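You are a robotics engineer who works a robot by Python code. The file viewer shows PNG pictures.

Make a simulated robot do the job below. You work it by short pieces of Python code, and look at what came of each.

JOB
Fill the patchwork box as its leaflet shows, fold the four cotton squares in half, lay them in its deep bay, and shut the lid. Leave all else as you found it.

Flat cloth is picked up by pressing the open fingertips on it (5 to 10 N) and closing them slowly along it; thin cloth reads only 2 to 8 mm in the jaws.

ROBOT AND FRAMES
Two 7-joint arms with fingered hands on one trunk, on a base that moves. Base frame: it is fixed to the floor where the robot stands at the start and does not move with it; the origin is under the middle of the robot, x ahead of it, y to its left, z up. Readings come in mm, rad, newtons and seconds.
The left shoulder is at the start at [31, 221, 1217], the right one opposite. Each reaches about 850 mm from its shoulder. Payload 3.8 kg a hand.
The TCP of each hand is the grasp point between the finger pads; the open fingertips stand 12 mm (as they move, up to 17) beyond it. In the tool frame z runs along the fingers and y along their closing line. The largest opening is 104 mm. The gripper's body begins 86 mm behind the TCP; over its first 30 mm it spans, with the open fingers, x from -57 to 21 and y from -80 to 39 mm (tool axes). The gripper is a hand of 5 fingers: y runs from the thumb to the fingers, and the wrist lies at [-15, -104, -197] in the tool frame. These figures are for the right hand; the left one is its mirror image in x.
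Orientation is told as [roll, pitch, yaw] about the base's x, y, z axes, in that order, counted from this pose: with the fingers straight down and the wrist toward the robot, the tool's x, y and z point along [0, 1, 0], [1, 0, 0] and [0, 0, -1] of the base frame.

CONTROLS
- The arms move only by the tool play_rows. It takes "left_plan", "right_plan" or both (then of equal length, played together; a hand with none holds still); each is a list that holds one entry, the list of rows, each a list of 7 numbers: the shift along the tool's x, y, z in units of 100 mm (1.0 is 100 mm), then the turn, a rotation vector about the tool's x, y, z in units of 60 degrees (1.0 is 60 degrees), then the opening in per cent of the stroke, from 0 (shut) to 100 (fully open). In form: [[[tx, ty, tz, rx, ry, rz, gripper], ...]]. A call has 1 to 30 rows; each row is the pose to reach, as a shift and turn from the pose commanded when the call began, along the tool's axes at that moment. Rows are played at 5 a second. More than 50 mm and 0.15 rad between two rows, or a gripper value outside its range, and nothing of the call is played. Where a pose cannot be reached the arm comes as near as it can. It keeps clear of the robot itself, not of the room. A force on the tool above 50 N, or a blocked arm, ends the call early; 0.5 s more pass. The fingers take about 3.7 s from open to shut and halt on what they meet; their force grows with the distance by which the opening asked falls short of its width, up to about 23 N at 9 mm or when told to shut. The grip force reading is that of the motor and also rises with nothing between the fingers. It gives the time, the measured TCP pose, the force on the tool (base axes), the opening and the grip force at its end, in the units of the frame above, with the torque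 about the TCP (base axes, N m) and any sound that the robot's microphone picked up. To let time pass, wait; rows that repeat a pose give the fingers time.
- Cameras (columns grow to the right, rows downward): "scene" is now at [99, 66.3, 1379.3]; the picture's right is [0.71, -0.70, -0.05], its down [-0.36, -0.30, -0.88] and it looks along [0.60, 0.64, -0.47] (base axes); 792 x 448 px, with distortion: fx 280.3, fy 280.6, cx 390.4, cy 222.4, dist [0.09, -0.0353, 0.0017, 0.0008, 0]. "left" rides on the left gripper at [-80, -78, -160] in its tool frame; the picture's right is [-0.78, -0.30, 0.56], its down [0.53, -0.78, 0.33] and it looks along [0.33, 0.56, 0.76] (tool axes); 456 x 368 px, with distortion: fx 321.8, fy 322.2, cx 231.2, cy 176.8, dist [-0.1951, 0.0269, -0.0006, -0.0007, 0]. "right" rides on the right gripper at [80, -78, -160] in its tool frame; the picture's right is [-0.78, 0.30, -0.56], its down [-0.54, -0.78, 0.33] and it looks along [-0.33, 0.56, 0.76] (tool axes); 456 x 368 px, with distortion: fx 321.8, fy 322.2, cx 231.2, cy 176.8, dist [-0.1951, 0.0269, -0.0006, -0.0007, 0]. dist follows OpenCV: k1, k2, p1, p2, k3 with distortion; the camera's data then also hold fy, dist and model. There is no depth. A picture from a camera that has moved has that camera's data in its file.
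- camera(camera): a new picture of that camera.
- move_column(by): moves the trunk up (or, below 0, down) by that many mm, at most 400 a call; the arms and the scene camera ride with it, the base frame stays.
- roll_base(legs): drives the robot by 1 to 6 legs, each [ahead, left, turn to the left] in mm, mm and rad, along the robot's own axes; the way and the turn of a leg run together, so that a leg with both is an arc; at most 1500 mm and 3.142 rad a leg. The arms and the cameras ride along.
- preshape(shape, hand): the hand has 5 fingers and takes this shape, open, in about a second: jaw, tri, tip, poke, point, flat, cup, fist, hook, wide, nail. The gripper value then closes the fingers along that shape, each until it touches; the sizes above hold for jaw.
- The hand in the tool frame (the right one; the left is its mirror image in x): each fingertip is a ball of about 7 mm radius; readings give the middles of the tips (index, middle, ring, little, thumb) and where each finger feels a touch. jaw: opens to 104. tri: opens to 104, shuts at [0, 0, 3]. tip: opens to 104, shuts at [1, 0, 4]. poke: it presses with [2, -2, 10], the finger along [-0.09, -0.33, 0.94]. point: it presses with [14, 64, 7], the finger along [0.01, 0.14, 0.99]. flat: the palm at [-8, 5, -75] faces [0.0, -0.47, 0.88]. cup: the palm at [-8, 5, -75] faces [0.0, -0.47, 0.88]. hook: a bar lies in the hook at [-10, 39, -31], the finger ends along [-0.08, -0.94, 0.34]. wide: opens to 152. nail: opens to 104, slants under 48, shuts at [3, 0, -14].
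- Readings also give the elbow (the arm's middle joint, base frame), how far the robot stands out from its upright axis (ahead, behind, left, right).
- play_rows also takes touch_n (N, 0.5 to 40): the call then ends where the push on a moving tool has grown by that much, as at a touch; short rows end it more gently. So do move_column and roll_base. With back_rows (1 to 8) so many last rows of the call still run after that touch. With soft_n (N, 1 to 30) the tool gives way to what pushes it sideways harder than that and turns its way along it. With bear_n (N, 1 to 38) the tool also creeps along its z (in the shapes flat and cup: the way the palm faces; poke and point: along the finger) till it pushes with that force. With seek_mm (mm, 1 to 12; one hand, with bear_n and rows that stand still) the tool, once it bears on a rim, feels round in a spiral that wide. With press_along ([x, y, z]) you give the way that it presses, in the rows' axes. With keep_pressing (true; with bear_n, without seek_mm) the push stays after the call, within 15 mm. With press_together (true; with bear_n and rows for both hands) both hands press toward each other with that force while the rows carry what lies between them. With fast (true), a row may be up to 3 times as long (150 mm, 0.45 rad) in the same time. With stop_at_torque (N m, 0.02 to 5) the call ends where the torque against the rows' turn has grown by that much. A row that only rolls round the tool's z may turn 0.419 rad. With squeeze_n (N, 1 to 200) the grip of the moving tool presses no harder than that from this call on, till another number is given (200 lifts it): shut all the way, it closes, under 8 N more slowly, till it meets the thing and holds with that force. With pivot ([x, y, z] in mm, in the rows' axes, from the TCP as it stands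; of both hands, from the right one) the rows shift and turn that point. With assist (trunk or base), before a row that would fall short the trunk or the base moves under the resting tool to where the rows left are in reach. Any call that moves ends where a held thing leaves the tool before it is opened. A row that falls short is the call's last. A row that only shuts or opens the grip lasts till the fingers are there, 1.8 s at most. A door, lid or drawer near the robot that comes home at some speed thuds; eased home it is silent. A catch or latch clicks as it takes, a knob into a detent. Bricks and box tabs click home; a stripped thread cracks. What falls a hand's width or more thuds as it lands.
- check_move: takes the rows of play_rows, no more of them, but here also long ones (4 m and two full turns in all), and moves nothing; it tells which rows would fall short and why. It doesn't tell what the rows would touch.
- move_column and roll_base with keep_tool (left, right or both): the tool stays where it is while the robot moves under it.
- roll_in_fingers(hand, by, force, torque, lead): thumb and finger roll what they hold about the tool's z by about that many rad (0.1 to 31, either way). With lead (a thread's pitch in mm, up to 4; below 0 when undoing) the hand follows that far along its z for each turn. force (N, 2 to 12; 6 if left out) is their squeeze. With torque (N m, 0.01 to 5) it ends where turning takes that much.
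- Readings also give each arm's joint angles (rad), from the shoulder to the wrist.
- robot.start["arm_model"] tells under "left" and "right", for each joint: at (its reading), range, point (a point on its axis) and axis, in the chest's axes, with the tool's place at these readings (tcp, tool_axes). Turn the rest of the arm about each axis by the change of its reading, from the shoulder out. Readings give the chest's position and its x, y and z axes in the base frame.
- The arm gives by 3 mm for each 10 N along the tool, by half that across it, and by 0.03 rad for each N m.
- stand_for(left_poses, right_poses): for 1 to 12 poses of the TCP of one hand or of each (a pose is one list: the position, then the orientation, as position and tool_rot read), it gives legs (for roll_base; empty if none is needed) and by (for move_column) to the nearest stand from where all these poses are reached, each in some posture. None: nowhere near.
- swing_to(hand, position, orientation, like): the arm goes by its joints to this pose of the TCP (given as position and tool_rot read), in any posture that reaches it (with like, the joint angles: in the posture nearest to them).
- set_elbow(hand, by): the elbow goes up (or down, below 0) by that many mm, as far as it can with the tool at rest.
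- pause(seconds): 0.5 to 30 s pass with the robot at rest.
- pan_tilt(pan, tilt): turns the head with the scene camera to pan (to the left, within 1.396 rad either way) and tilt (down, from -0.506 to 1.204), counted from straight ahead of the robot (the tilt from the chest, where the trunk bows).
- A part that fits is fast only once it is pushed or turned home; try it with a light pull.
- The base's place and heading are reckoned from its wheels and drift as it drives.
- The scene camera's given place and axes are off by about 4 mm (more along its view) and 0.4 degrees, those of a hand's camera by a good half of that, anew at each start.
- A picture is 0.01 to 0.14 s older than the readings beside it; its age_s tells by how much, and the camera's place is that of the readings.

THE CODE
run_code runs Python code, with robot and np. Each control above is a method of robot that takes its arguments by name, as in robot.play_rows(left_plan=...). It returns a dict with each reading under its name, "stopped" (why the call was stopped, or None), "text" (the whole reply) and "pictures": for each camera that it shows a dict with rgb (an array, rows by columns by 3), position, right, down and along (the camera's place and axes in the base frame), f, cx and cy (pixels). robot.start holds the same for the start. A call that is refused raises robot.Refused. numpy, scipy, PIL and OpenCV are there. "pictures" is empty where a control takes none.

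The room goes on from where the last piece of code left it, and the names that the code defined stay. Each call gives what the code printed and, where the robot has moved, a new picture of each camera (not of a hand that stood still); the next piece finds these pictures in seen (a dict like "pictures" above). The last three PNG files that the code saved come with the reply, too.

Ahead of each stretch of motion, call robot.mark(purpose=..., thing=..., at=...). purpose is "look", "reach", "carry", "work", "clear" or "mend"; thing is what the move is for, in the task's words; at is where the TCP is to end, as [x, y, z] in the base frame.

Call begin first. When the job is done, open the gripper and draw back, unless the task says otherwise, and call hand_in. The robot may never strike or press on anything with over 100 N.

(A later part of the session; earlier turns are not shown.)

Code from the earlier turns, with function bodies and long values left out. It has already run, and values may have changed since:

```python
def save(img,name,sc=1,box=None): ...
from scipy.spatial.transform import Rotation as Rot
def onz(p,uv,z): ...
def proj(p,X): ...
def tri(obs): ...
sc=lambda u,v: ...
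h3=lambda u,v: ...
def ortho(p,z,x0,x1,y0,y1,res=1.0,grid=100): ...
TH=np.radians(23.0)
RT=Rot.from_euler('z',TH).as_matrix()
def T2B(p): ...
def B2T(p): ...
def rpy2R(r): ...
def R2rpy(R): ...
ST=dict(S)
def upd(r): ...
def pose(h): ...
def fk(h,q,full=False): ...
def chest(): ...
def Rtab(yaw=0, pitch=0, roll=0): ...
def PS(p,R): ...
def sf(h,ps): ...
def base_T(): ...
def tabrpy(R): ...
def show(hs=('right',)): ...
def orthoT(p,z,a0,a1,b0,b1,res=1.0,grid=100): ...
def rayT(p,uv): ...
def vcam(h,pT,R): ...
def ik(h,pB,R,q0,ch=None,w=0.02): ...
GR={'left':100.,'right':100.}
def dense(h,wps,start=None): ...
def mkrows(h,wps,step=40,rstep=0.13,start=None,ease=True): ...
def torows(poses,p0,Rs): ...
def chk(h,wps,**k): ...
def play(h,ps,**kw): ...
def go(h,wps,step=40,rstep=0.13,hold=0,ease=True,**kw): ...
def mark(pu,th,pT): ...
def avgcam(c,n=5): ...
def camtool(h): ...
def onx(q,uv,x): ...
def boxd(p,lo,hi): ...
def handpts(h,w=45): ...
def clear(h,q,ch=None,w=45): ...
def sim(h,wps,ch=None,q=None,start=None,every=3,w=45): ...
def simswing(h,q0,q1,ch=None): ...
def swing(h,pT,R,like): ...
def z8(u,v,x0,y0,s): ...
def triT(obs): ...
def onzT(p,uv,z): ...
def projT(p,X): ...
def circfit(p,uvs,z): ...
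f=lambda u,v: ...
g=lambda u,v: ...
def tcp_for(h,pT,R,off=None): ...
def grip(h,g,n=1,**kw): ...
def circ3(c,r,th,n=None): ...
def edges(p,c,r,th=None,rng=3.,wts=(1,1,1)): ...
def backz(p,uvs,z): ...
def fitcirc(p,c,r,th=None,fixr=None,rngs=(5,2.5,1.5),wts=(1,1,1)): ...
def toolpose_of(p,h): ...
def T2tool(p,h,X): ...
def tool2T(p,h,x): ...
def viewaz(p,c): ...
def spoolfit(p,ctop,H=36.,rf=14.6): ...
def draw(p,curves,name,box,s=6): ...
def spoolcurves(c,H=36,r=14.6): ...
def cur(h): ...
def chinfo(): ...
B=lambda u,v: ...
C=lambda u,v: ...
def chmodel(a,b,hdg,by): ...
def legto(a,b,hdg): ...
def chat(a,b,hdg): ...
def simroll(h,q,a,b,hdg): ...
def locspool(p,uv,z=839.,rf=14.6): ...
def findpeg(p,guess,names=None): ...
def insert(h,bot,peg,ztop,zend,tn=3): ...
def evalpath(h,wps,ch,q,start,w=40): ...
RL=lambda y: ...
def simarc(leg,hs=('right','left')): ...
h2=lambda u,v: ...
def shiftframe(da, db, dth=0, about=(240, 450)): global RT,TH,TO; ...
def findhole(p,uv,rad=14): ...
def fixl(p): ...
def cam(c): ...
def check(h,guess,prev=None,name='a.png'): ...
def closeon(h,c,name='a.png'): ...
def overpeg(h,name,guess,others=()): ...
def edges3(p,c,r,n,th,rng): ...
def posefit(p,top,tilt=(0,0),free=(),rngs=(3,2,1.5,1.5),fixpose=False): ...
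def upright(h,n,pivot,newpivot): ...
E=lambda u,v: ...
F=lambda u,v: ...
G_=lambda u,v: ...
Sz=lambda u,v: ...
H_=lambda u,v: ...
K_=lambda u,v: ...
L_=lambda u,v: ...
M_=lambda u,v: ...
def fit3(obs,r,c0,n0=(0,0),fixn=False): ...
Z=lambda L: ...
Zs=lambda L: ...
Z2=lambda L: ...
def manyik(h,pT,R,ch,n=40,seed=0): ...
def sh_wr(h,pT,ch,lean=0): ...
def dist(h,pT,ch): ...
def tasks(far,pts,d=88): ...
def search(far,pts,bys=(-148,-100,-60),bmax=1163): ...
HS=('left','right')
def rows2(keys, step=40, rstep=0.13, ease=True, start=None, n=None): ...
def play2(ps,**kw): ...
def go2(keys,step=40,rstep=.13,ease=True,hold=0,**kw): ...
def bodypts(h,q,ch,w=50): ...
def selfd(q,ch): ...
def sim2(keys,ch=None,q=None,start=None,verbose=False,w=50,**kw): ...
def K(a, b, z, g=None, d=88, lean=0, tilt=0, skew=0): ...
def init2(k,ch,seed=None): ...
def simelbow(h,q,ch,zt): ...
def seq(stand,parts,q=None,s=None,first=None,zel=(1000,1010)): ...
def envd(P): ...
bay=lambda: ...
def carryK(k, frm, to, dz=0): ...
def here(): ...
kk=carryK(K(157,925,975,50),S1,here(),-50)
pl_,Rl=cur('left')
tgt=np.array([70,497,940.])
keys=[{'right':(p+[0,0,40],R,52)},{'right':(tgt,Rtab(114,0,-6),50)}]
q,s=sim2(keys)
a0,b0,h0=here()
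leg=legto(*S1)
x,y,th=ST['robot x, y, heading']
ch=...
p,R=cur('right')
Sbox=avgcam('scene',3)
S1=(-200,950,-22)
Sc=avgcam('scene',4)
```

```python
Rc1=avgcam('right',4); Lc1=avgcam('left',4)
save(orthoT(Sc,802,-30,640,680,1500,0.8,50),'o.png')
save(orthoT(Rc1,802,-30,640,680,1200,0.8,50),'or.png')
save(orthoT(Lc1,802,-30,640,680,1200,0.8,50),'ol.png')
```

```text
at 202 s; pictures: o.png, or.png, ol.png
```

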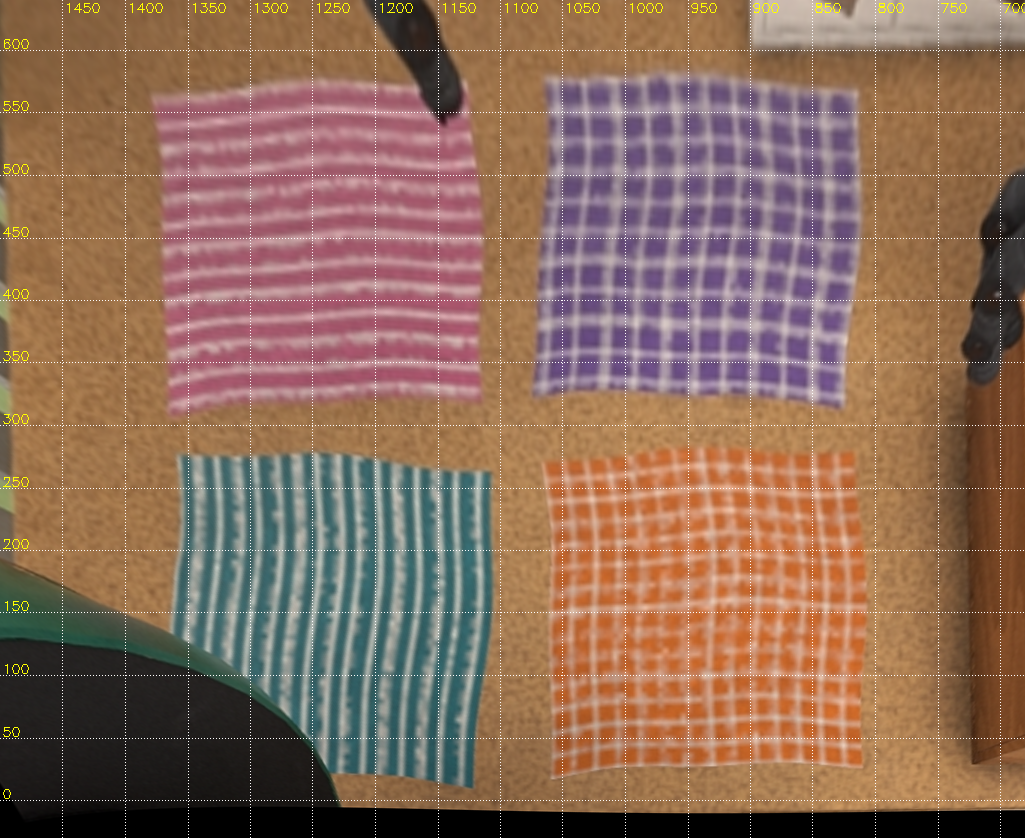

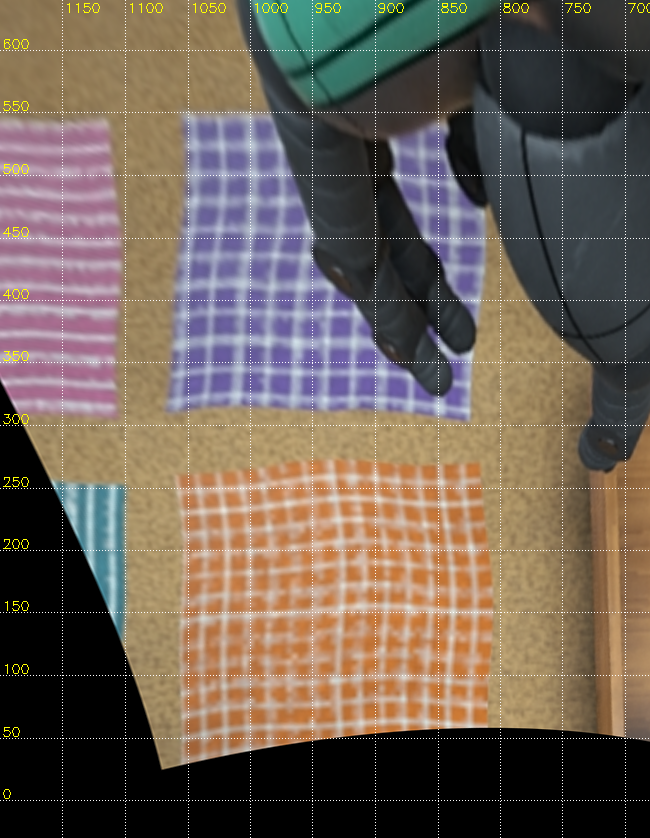

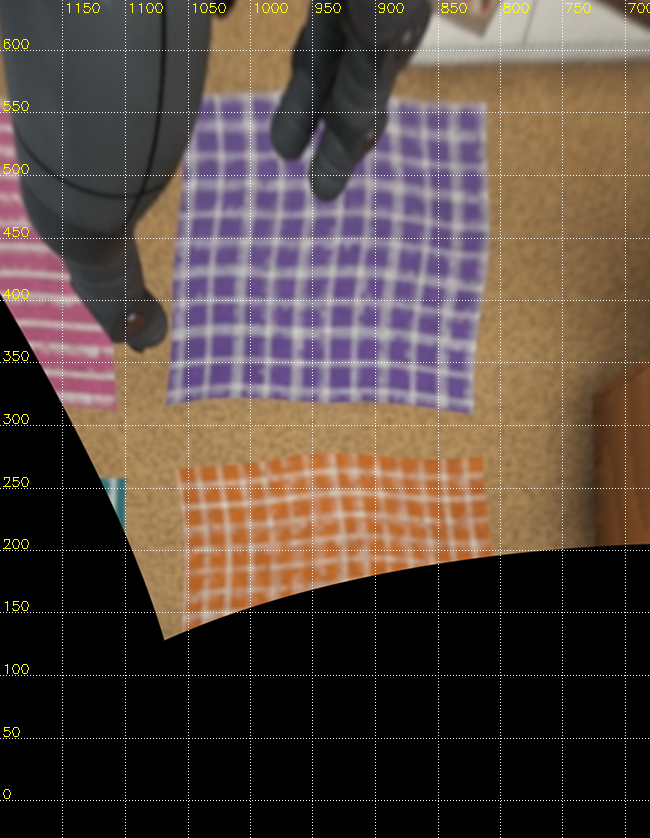

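```python
ch=chest()
k0=K(150.5,933.5,860,50)
q0,s0=init2(k0,ch)
q0={'left':simelbow('left',q0['left'],ch,975),'right':simelbow('right',q0['right'],ch,1000)}; print(q0)
for h in HS: simswing(h,ST[h+'_joint angles'],q0[h],ch)
q,s=q0,s0
for nm,keys in [('orange',[K(150,933,803),K(150,936,940),K(150,815,820),K(150,810,870)]),
  ('purple',[K(441,937,870,lean=7,skew=-3),K(441,937,803,lean=7,skew=-3),K(420,940,950,lean=5),K(240,1085,945),K(200,965,820),K(200,960,870)])]:
    print(nm); q,s=sim2(keys,ch,q,s)
```

```text
init left 0 [ 128. 1338. 1008.] [ 0.73  1.15 -0.64  2.23  1.46 -1.13 -0.34]
  init right 0 [-65. 563. 927.] [ 0.99  0.4  -1.14  2.24  1.27 -1.43 -0.37]
{'left': array([ 0.59,  1.04, -0.47,  2.23,  1.39, -1.25, -0.35]), 'right': array([ 1.3 ,  0.49, -1.39,  2.24,  1.42, -1.16, -0.31])}
0.0 [ 272.  997. 1033.] ((202, 'fence'), (221, 'table', 0))
0.1 [ 281. 1011. 1020.] ((193, 'fence'), (208, 'table', 0))
0.2 [ 287. 1020. 1004.] ((188, 'fence'), (192, 'table', 0))
0.3 [ 290. 1025.  986.] ((185, 'fence'), (173, 'table', 0))
0.4 [ 290. 1025.  966.] ((186, 'fence'), (154, 'table', 0))
0.5 [ 288. 1020.  946.] ((189, 'fence'), (134, 'table', 0))
0.6 [ 283. 1011.  926.] ((187, 'table'), (114, 'table', 1))
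0.7 [276. 997. 907.] ((164, 'table'), (95, 'table', 1))
0.8 [266. 979. 890.] ((142, 'table'), (78, 'table', 1))
0.9 [253. 957. 874.] ((122, 'table'), (62, 'table', 1))
1.0 [238. 934. 860.] ((105, 'table'), (49, 'table', 1))
0.0 [173. 769. 989.] ((87, 'box'), (96, 'box', 2))
0.1 [169. 789. 977.] ((84, 'box'), (90, 'box', 2))
0.2 [163. 809. 964.] ((81, 'box'), (90, 'box', 2))
0.3 [155. 828. 951.] ((78, 'box'), (94, 'box', 2))
0.4 [146. 847. 938.] ((75, 'box'), (101, 'box', 2))
0.5 [135. 864. 925.] ((72, 'box'), (112, 'box', 2))
0.6 [123. 881. 912.] ((70, 'box'), (101, 'table', 0))
0.7 [110. 896. 899.] ((68, 'box'), (87, 'table', 0))
0.8 [ 95. 910. 886.] ((66, 'box'), (75, 'table', 0))
0.9 [ 79. 922. 873.] ((64, 'box'), (62, 'table', 0))
1.0 [ 63. 933. 860.] ((63, 'box'), (49, 'table', 1))
orange
   left {'e': 0, 'arm': (55, 'table'), 'hand': (28, 'box', 6), 'q4': [2.0, 2.25], 'q6': 1.41, 'dq': 0.11, 'el': [171.0, 1207.0, 939.0]} [0.91, 0.62, -0.75, 2.02, 1.14, -1.38, -0.17]
   right {'e': 0, 'arm': (51, 'box'), 'hand': (41, 'box', 8), 'q4': [2.19, 2.31], 'q6': 1.26, 'dq': 0.13, 'el': [-138.0, 460.0, 1024.0]} [1.25, 0.91, -1.23, 2.31, 1.69, -1.21, -0.67]
   self [80 95 39] rows 12
purple
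   left {'e': 0, 'arm': (71, 'table'), 'hand': (39, 'box', 6), 'q4': [0.79, 2.07], 'q6': 1.58, 'dq': 0.32, 'el': [125.0, 1330.0, 989.0]} [0.65, 1.07, -0.44, 2.07, 1.52, -1.27, -0.51]
   right {'e': 0, 'arm': (50, 'box'), 'hand': (51, 'box', 7), 'q4': [0.91, 2.25], 'q6': 1.34, 'dq': 0.21, 'el': [-2.0, 556.0, 1022.0]} [1.42, 0.35, -1.43, 2.03, 1.51, -1.12, -0.35]
   self [65 86 16] rows 27
at 202 s; pictures: none, as the robot has not moved
```

```python
mark('reach','cotton square (orange)',[238.5,933.5,860])
swing('left',k0['left'][0],k0['left'][1],q0['left'])
mark('reach','cotton square (orange)',[62.5,933.5,860])
swing('right',k0['right'][0],k0['right'][1],q0['right'])
show(HS)
Rc2=avgcam('right',3); Lc2=avgcam('left',3)
save(np.hstack([orthoT(Rc2,802,-30,340,760,1110,0.6,50),orthoT(Lc2,802,-30,340,760,1110,0.6,50)]),'o.png')
```

```text
stopped: None | t 205.7 | base (array([-196.96,  957.49]), np.float64(-22.5)) | chest [-176.52  945.23 1119.  ] | travel [-193.0, 263.0]
left [238.31 933.08 859.7 ] ypr [-89.81  -0.23   0.  ] w 61.5 gf 0.0 F [0.13 0.05 0.  ] elbow [ 118.5  1327.77  976.  ] q [0.583, 1.042, -0.464, 2.229, 1.393, -1.241, -0.353]
right [ 61.68 933.64 860.5 ] ypr [90.22  0.   -0.11] w 52.4 gf 0.1 F [ 0.37 -0.16  0.2 ] elbow [-42.42 528.94 994.  ] q [1.279, 0.49, -1.37, 2.248, 1.408, -1.18, -0.309]
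at 206 s; pictures: scene, right, left, o.png
```

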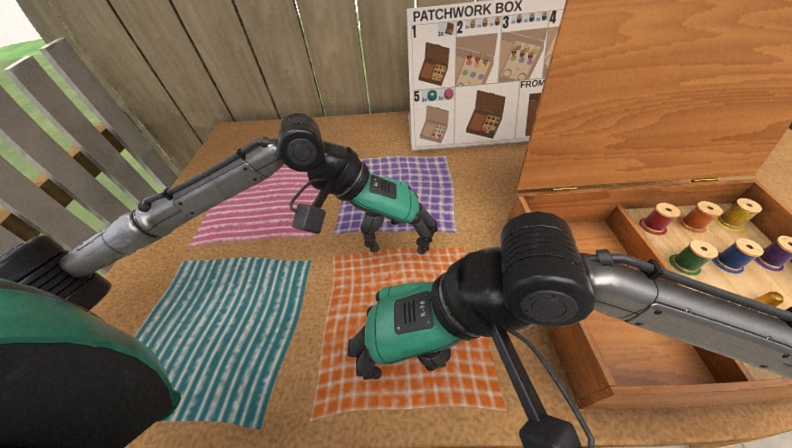

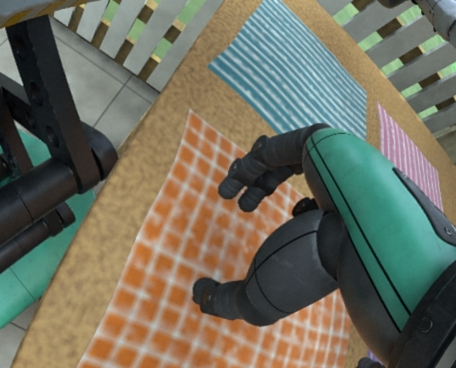

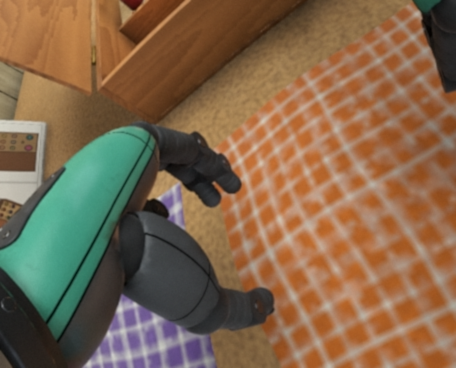

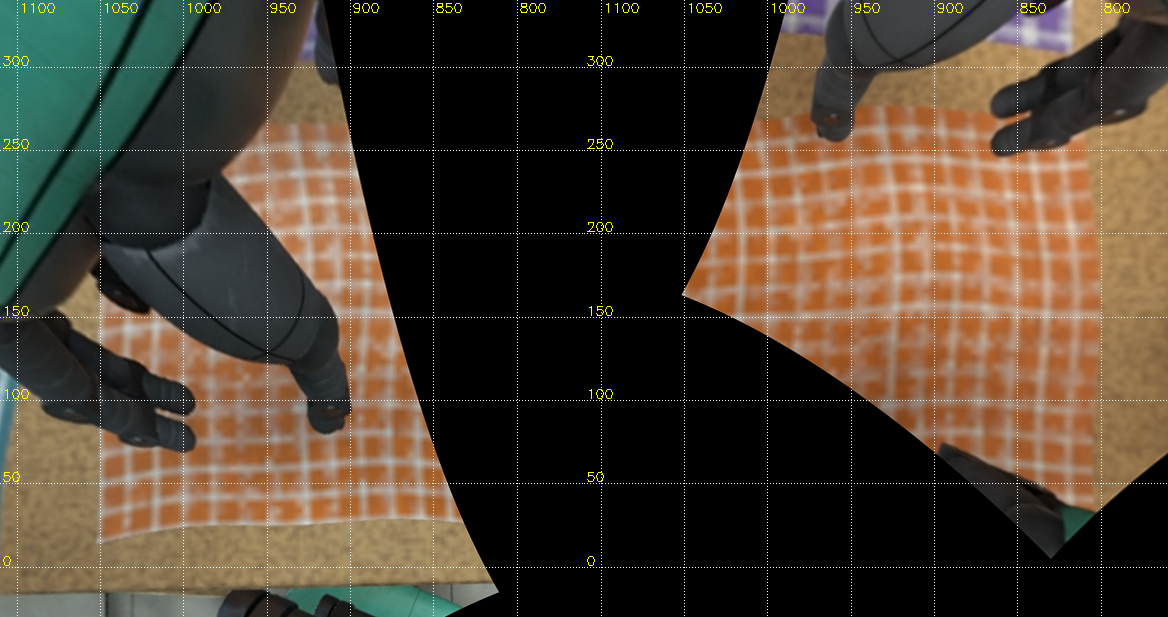

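```python
def still2(gs,**kw):
    r=upd(robot.play_rows(**{h+'_plan':[[[0,0,0,0,0,0,float(g)] for g in gs]] for h in HS},**kw))
    for h in HS: GR[h]=gs[-1]
    if r['stopped']: print('STOPPED',r['stopped'])
    return r
def feel(r):
    for h in HS:
        print(' ',h,'touch',[None if t is None else np.round(t).tolist() for t in (r.get(h+'_touch') or [])],'tq',RT.T@np.array(r[h+'_wrist_torque']),'tips',np.round(np.array(r[h+'_fingertips'])[[0,1,4]],1).tolist())
mark('reach','cotton square (orange)',[150,928.5,812])
go2([K(150,928.5,818,50)],step=25)
r=still2([50]*5,bear_n=7)
show(HS); feel(r); print(r['text'][-300:])
```

```text
stopped: None | t 208.3 | base (array([-196.86,  957.45]), np.float64(-22.5)) | chest [-177.36  945.04 1119.3 ] | travel [-193.0, 263.0]
left [237.77 927.98 811.4 ] ypr [-90.32  -0.23   0.  ] w 51.9 gf 0.0 F [ 0.28 -0.88  6.5 ] elbow [ 108.57 1325.36  962.1 ] q [0.513, 1.011, -0.529, 2.176, 1.309, -1.155, -0.419]
right [ 62.17 928.65 809.8 ] ypr [89.99 -0.11 -0.29] w 52.5 gf 0.0 F [ 0.81 -0.13  8.3 ] elbow [-59.53 526.75 974.1 ] q [1.194, 0.525, -1.447, 2.204, 1.314, -1.108, -0.391]
  left touch [] tq [-0.2  -0.01 -0.02] tips [[-9.3, 33.2, 3.8], [9.1, 33.1, 3.2], [-0.1, -33.9, 2.9]]
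  right touch [] tq [-0.12  0.04  0.02] tips [[9.2, 32.9, 4.1], [-8.6, 33.4, 4.5], [1.0, -34.8, 4.2]]
 -3.142]
trunk travel left (down, up): [-193.0, 263.0]
robot x, y, heading: [-164.5, 821.0, 0.008]
stands out: [480.0, 390.0, 540.0, 400.0]
chest position: [-141.7, 817.2, 1119.3]
chest axes: [[0.9837, 0.0083, -0.1798], [-0.0084, 1.0, 0.0003], [0.1798, 0.0012, 0.9837]]
head pan, tilt: [0.398, 0.681]
at 208 s; pictures: scene, right, left
```

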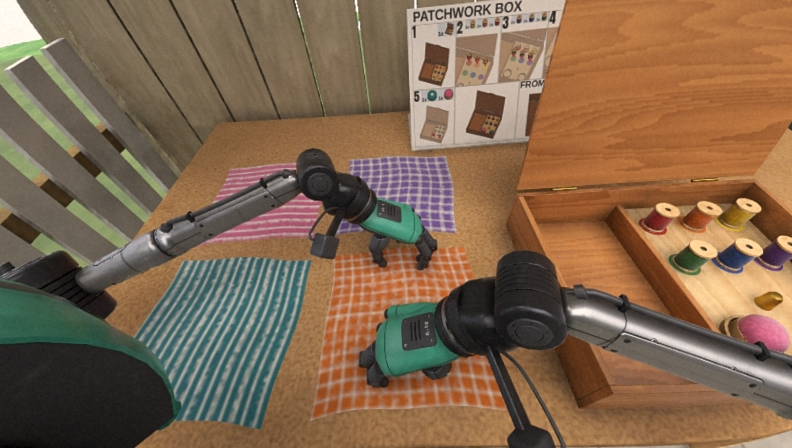

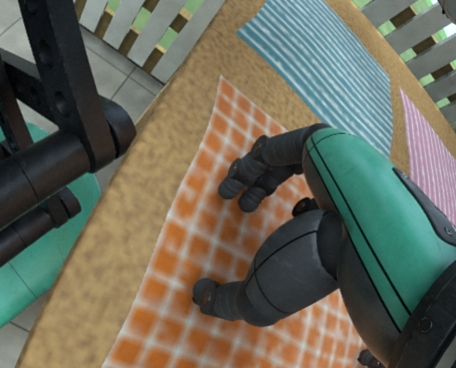

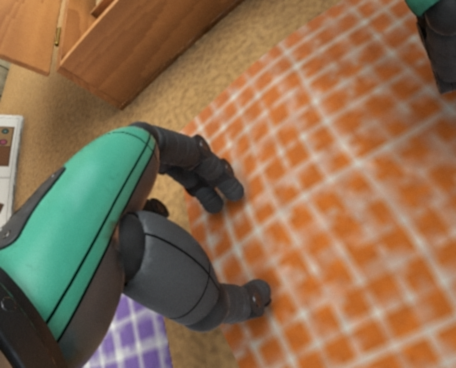

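```python
def Rtilt(R,tilt=0,lean=0):
    M=Rot.from_euler('y',-lean,degrees=True).as_matrix()@Rot.from_euler('x',-tilt,degrees=True).as_matrix(); return RT@M@RT.T@R
def press2(gs,tl=(0,0),**kw):
    pl={}
    for h,t in zip(HS,tl):
        p,R=pose(h); pl[h+'_plan']=[torows([(p,Rtilt(R,t),g) for g in gs],p,R)]
    r=upd(robot.play_rows(**pl,**kw))
    for h in HS: GR[h]=gs[-1]
    if r['stopped']: print('STOPPED',r['stopped'])
    return r
mark('work','cotton square (orange)',[150,928.5,811])
r=press2([50]*3,(1.3,0.4),bear_n=7)
show(HS); feel(r)
```

```text
stopped: None | t 209.3 | base (array([-196.86,  957.45]), np.float64(-22.5)) | chest [-177.53  944.9  1119.3 ] | travel [-193.0, 263.0]
left [237.43 928.45 811.4 ] ypr [-90.32  -0.8    0.23] w 51.9 gf 0.0 F [-0.14 -0.59  6.4 ] elbow [ 107.21 1327.02  963.1 ] q [0.499, 1.019, -0.52, 2.18, 1.316, -1.14, -0.426]
right [ 62.  928.5 810. ] ypr [90.1   0.11  0.06] w 51.2 gf 0.1 F [ 0.92 -0.39  8.7 ] elbow [-58.49 527.18 973.8 ] q [1.197, 0.52, -1.447, 2.199, 1.321, -1.114, -0.391]
  left touch [None, None, None, None, [-3.0, -38.0, 13.0]] tq [ 0.11  0.01 -0.04] tips [[-9.2, 32.9, 3.3], [9.1, 33.1, 3.2], [-0.1, -33.9, 2.9]]
  right touch [] tq [0.22 0.11 0.05] tips [[9.2, 32.9, 4.1], [-8.6, 33.4, 4.5], [0.5, -33.7, 2.9]]
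at 209 s; pictures: scene
```

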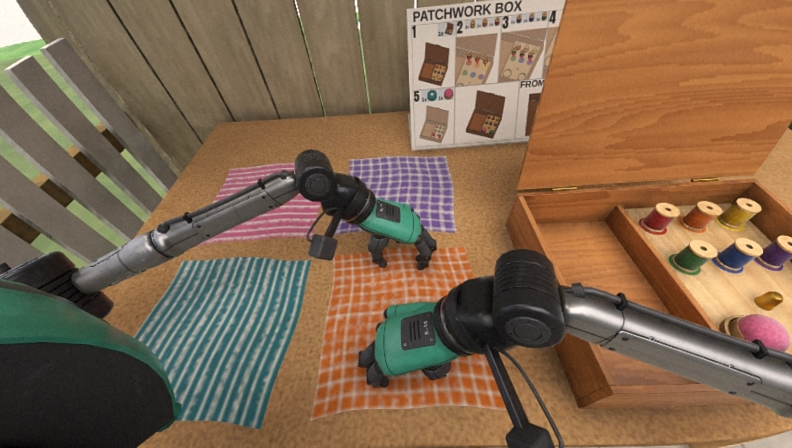

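```python
r=press2([46,42,38,34,30,26,22,18,14,0,0],(-0.2,-0.3),bear_n=7,squeeze_n=200)
show(HS); feel(r)
Rc3=avgcam('right',3); Lc3=avgcam('left',3)
save(np.hstack([Rc3['rgb'][110:350,120:360],Lc3['rgb'][110:350,100:340]]),'h.png',3)
```

```text
STOPPED stopped in row 4 (right hand): the held thing left the tool; the commanded pose is now the measured one
stopped: stopped in row 4 (right hand): the held thing left the tool; the commanded pose is now the measured one | t 210.6 | base (array([-196.86,  957.45]), np.float64(-22.5)) | chest [-177.16  944.74 1119.4 ] | travel [-193.0, 263.0]
left [237.73 927.89 811.3 ] ypr [-90.32  -1.09   0.  ] w 32.9 gf 0.1 F [ 0.33 -0.25  5.2 ] elbow [ 106.73 1328.2   963.2 ] q [0.496, 1.019, -0.517, 2.178, 1.321, -1.134, -0.429]
right [ 61.98 928.19 809.8 ] ypr [89.99 -0.11  0.11] w 29.5 gf 0.1 F [ 0.57 -1.98  7.  ] elbow [-59.7  526.61 974.1 ] q [1.194, 0.525, -1.445, 2.201, 1.321, -1.11, -0.393]
  left touch [] tq [-0.03  0.07 -0.02] tips [[-8.7, 24.5, 3.7], [9.2, 23.7, 3.5], [-0.6, -22.8, 2.0]]
  right touch [] tq [-0.    0.07  0.03] tips [[8.8, 23.6, 3.7], [-8.4, 23.3, 3.6], [0.2, -21.8, 2.9]]
at 211 s; pictures: scene, right, left, h.png
```

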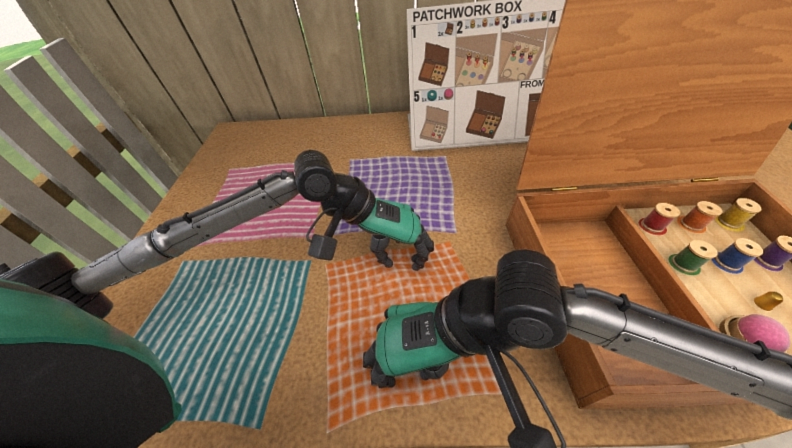

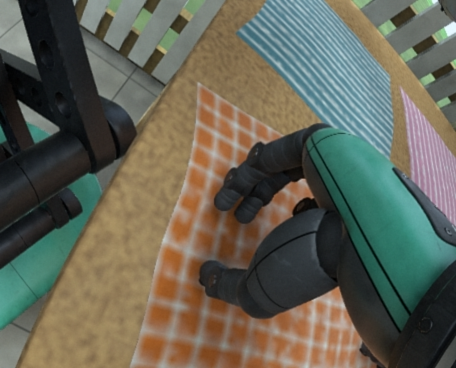

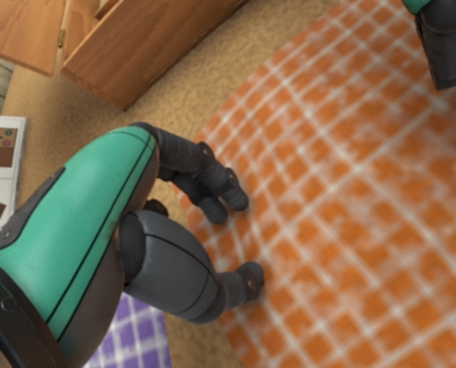

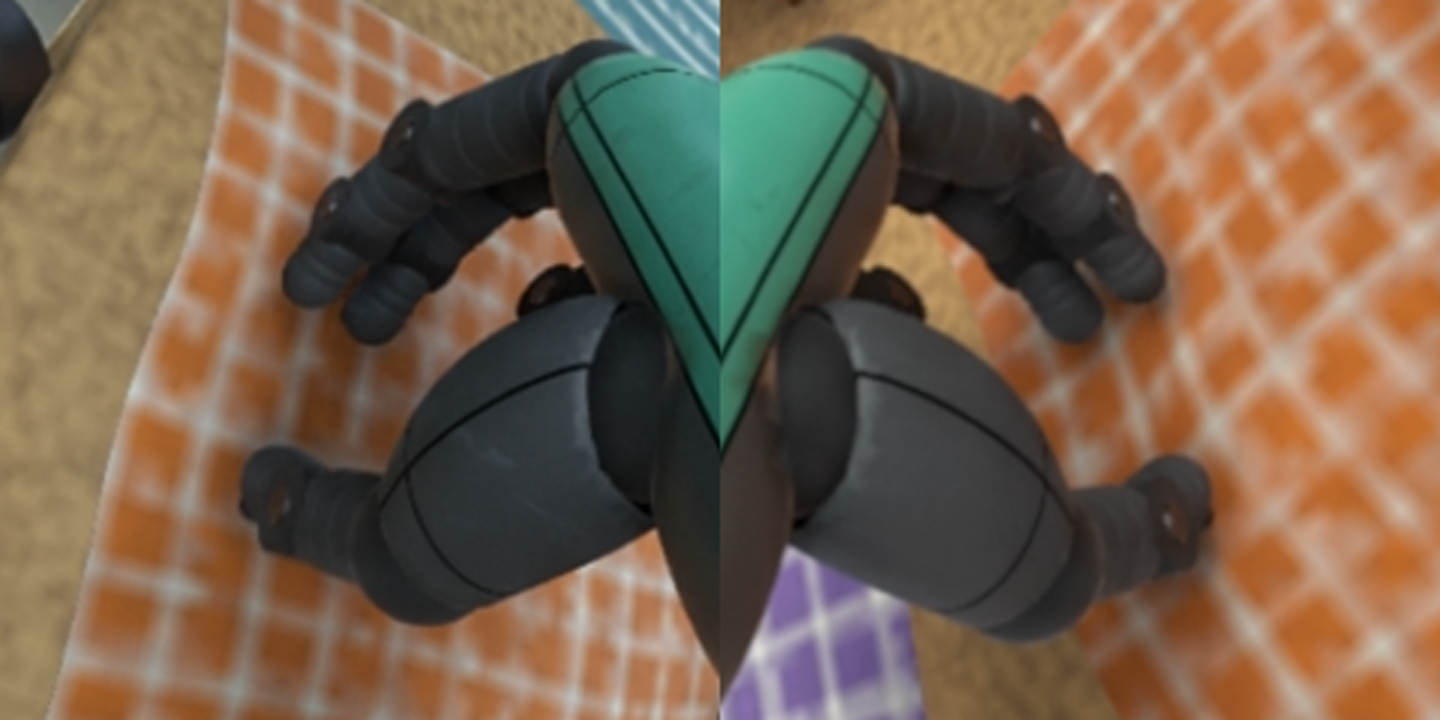

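```python
Sc3=avgcam('scene',3)
save(np.hstack([orthoT(Sc,802,-30,340,760,1110,0.6,50),orthoT(Sc3,802,-30,340,760,1110,0.6,50)]),'o.png')
save(np.hstack([orthoT(Rc3,802,-30,340,760,1110,0.6,50),orthoT(Lc3,802,-30,340,760,1110,0.6,50)]),'o2.png')
print(r['text'])
```

```text
clock: 210.6
left_position: [247.1, 963.6, 811.3]
left_tool_rot: [0.0, -0.019, -1.175]
left_wrist_force: [0.4, -0.1, 5.2]
left_mean force: [0.85, -1.66, 3.79]
left_wrist_torque: [-0.05, 0.05, -0.02]
left_gripper_width: 32.9
left_finger_force: 0.1
left_shape: tri
left_fingertips: [[-8.7, 24.5, 3.7], [9.2, 23.7, 3.5], [25.4, -6.4, -55.0], [36.0, -9.1, -61.8], [-0.6, -22.8, 2.0]]
left_joint angles: [0.496, 1.019, -0.517, 2.178, 1.321, -1.134, -0.429]
left_elbow: [-29.9, 1280.9, 963.2]
right_position: [85.2, 895.2, 809.8]
right_tool_rot: [0.002, -0.002, 1.972]
right_wrist_force: [1.3, -1.6, 7.0]
right_mean force: [0.34, 0.06, 4.67]
right_wrist_torque: [-0.03, 0.06, 0.03]
right_gripper_width: 29.5
right_finger_force: 0.1
right_shape: tri
right_fingertips: [[8.8, 23.6, 3.7], [-8.4, 23.3, 3.6], [-24.6, -7.3, -56.9], [-36.4, -9.1, -63.1], [0.2, -21.8, 2.9]]
right_joint angles: [1.194, 0.525, -1.445, 2.201, 1.321, -1.11, -0.393]
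right_elbow: [130.1, 478.0, 974.1]
left joints allow a turn about the tool's z of: [3.142, -1.745]
right joints allow a turn about the tool's z of: [1.222, -3.142]
trunk travel left (down, up): [-193.0, 263.0]
robot x, y, heading: [-164.5, 821.0, 0.008]
stands out: [480.0, 390.0, 540.0, 400.0]
chest position: [-141.4, 817.0, 1119.4]
chest axes: [[0.9836, 0.0084, -0.18], [-0.0084, 1.0, 0.0005], [0.18, 0.001, 0.9837]]
head pan, tilt: [0.398, 0.681]
stopped in row 4 (right hand): the held thing left the tool; the commanded pose is now the measured one
at 211 s; pictures: o.png, o2.png
```

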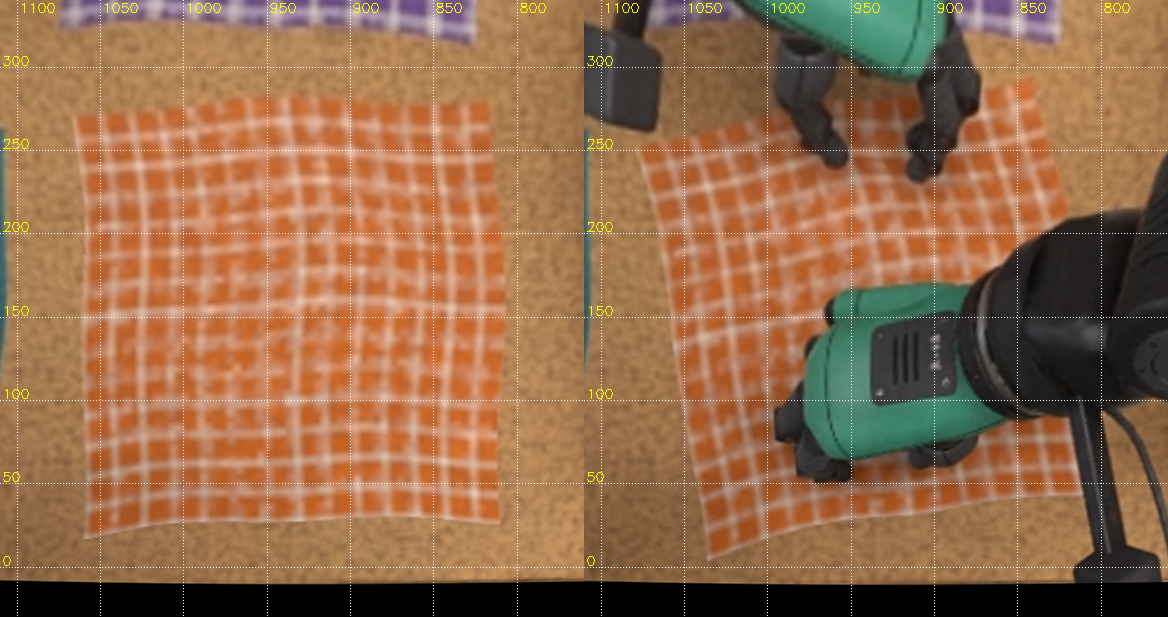

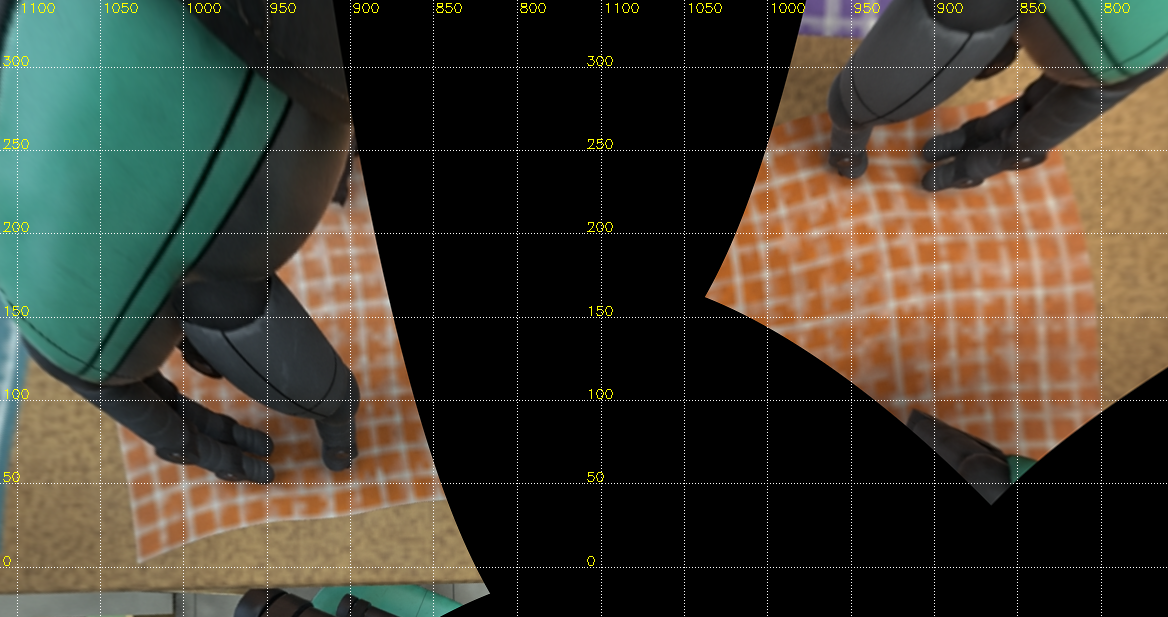

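```python
def Kt(k,tl=(0.9,0.1)):
    return {h:(k[h][0],Rtilt(k[h][1],t),k[h][2]) for h,t in zip(HS,tl)}
mark('mend','cotton square (orange)',[150,928.5,830])
for h in HS: GR[h]=ST[h+'_gripper_width']/1.04
go2([Kt(K(150,928.3,820,34)),Kt(K(150,928.3,832,90,skew=6))],step=12,hold=3)
show(HS); feel(ST)
Sc3=avgcam('scene',3); Rc3=avgcam('right',3); Lc3=avgcam('left',3)
save(np.hstack([orthoT(Sc,802,-30,340,760,1110,0.6,50),orthoT(Sc3,802,-30,340,760,1110,0.6,50)]),'o.png')
save(np.hstack([orthoT(Rc3,802,-30,340,760,1110,0.6,50),orthoT(Lc3,802,-30,340,760,1110,0.6,50)]),'o2.png')
```

```text
stopped: None | t 212.7 | base (array([-196.86,  957.45]), np.float64(-22.5)) | chest [-176.39  945.28 1118.8 ] | travel [-193.0, 263.0]
left [237.34 937.72 829.7 ] ypr [-84.19  -1.03   0.  ] w 94.8 gf 0.0 F [ 0.18 -0.08  0.  ] elbow [ 102.26 1340.96  977.1 ] q [0.464, 1.084, -0.459, 2.253, 1.295, -1.117, -0.281]
right [ 62.73 919.72 830.2 ] ypr [96.23  0.11  0.  ] w 93.8 gf 0.1 F [0.43 0.25 0.2 ] elbow [-54.14 524.36 983.9 ] q [1.236, 0.522, -1.401, 2.192, 1.45, -1.171, -0.515]
  left touch [None, None, None, None, [-3.0, -38.0, 13.0]] tq [-0.01  0.03 -0.01] tips [[-9.3, 53.3, 4.5], [8.2, 53.9, 4.2], [-0.1, -54.8, 2.9]]
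  right touch [[8.0, 21.0, 4.0], [-6.0, 24.0, 4.0], None, None, [3.0, -24.0, 3.0]] tq [-0.04  0.05  0.03] tips [[8.0, 54.1, 4.3], [-8.2, 54.1, 4.1], [0.2, -55.6, 2.7]]
at 213 s; pictures: scene, right, left, o.png, o2.png
```

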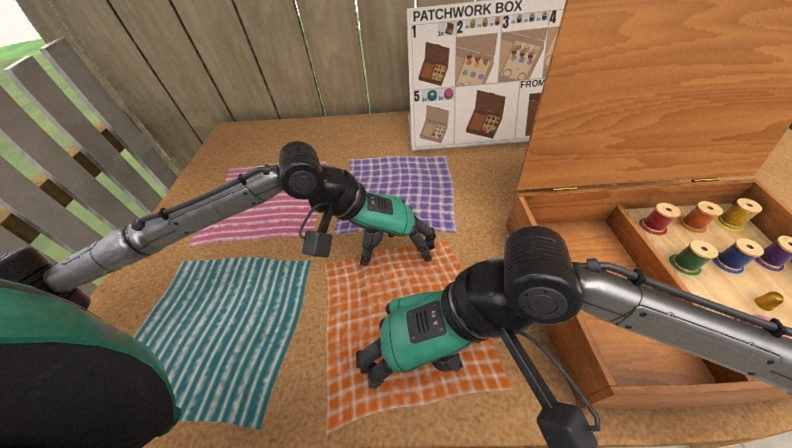

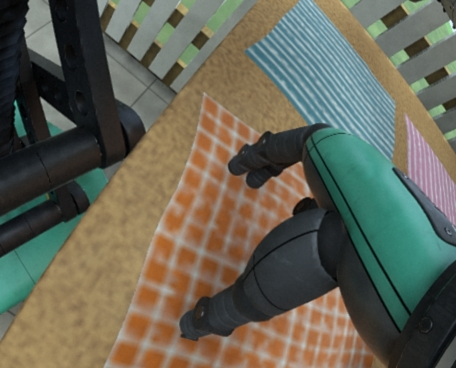

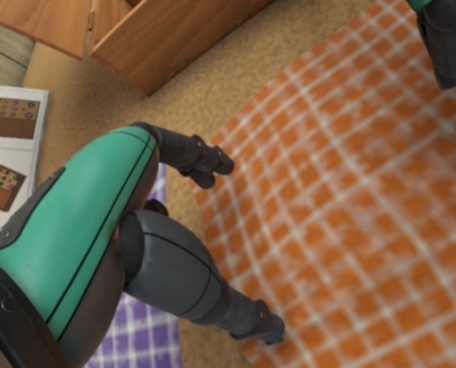

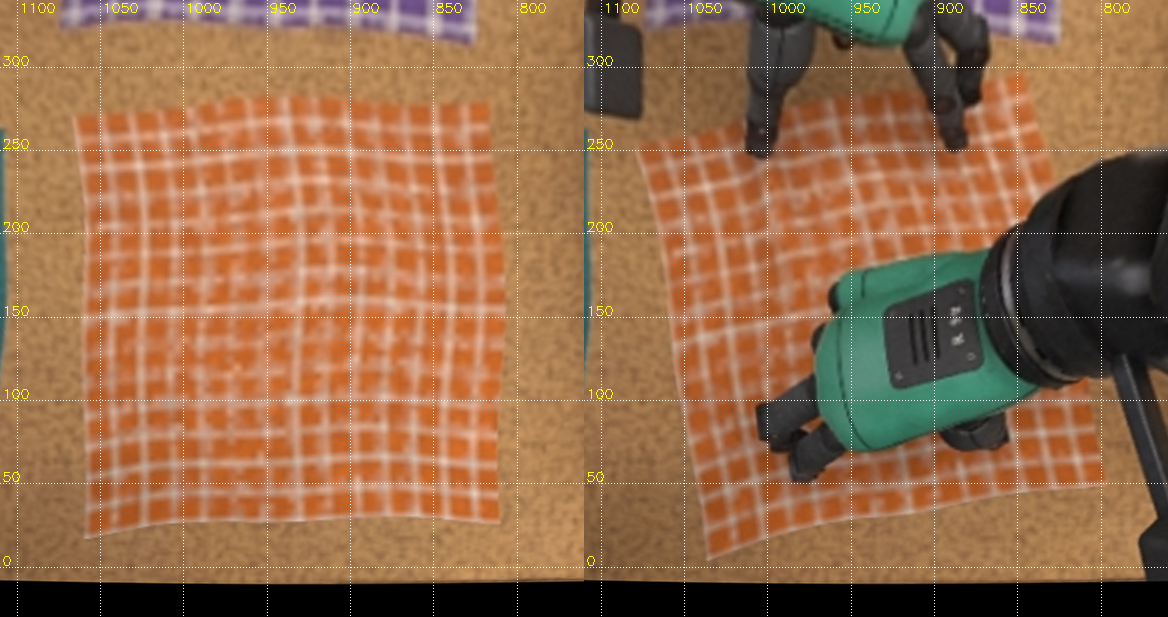

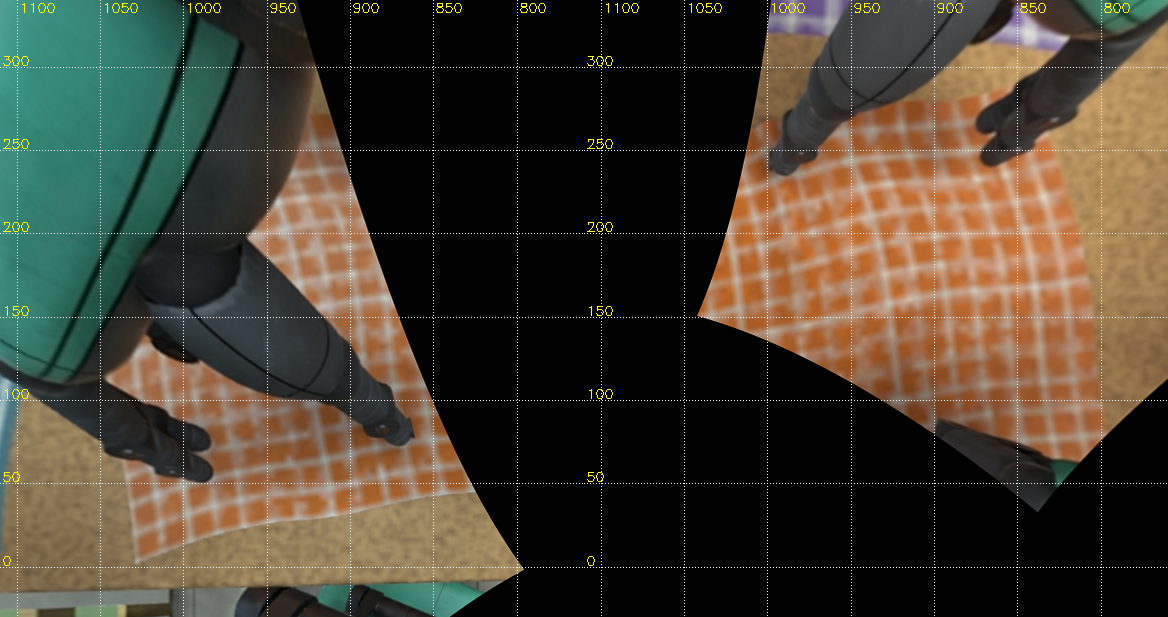

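```python
ST.pop('left_touch',None); ST.pop('right_touch',None)
mark('reach','cotton square (orange)',[152,932,811])
go2([Kt(K(152,932,824,90,skew=9.5)),Kt(K(152,932,815,90,skew=10))],step=12)
r=still2([90]*4,bear_n=9)
show(HS); feel(r)
```

```text
stopped: None | t 214.8 | base (array([-196.86,  957.45]), np.float64(-22.5)) | chest [-177.77  945.11 1119.  ] | travel [-193.0, 263.0]
left [238.68 947.26 810.7 ] ypr [-79.89  -0.8    0.11] w 94.2 gf 0.2 F [0.26 0.11 9.6 ] elbow [  92.68 1351.65  982.  ] q [0.384, 1.121, -0.449, 2.26, 1.229, -1.038, -0.223]
right [ 64.72 917.25 809.3 ] ypr [99.67 -0.4  -0.29] w 93.1 gf 0.2 F [-0.18 -0.68  8.4 ] elbow [-57.57 526.79 976.  ] q [1.203, 0.522, -1.426, 2.14, 1.466, -1.159, -0.639]
  left touch [] tq [0.16 0.01 0.  ] tips [[-8.0, 54.0, 3.8], [9.0, 52.9, 3.6], [-0.1, -54.8, 2.9]]
  right touch [] tq [0.08 0.03 0.06] tips [[8.0, 54.1, 4.3], [-8.4, 52.5, 3.7], [0.2, -55.6, 2.7]]
at 215 s; pictures: scene, right, left
```

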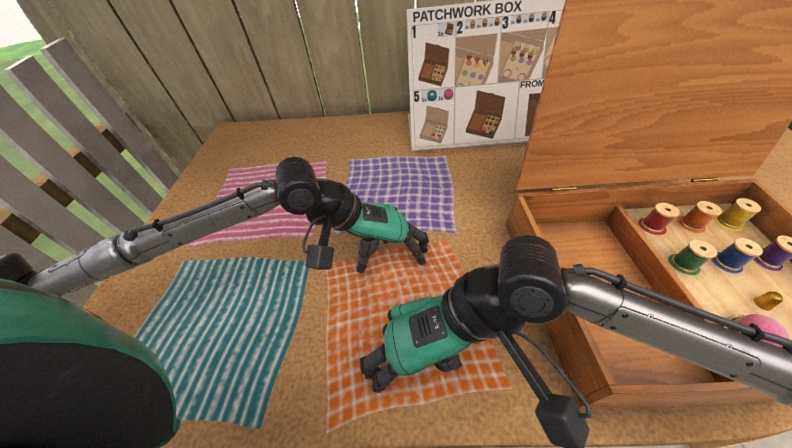

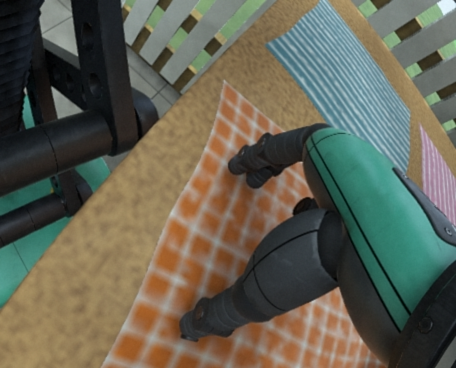

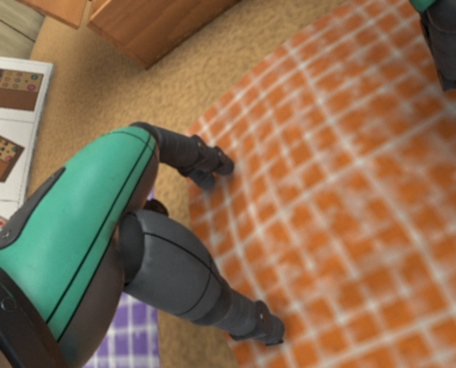

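```python
mark('work','cotton square (orange)',[152,932,811])
r=still2(list(np.arange(86,49,-4.)),bear_n=9)
show(HS); feel(r); print(r.get('left_mean force'),r.get('right_mean force'))
Sc3=avgcam('scene',3); Rc3=avgcam('right',3); Lc3=avgcam('left',3)
save(orthoT(Sc3,802,-30,340,760,1110,0.6,50),'o.png')
save(np.hstack([Rc3['rgb'][60:368,100:400],Lc3['rgb'][60:368,60:360]]),'h.png',2.5)
```

```text
stopped: None | t 220.3 | base (array([-196.92,  957.58]), np.float64(-22.5)) | chest [-177.31  945.68 1119.1 ] | travel [-193.0, 263.0]
left [238.41 947.92 810.6 ] ypr [-79.89  -0.69   0.  ] w 41.4 gf 2.5 F [0.18 1.44 8.7 ] elbow [  92.68 1351.65  982.  ] q [0.386, 1.121, -0.45, 2.26, 1.23, -1.044, -0.222]
right [ 64.34 919.69 809.4 ] ypr [99.78 -0.52 -0.11] w 37.7 gf 3.8 F [-0.01  3.81  6.3 ] elbow [-57.08 527.67 976.1 ] q [1.203, 0.517, -1.424, 2.138, 1.466, -1.161, -0.635]
  left touch [None, None, None, None, [-4.0, -27.0, 10.0]] tq [0.2  0.08 0.  ] tips [[-7.0, 25.8, 2.7], [9.1, 25.8, 2.6], [0.0, -23.9, 1.6]]
  right touch [] tq [ 0.2   0.11 -0.01] tips [[10.0, 29.6, 3.3], [-9.4, 25.5, 3.3], [0.9, -17.2, 1.2]]
[0.29, -0.15, 8.58] [0.13, 0.68, 8.33]
at 220 s; pictures: scene, right, left, o.png, h.png
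```

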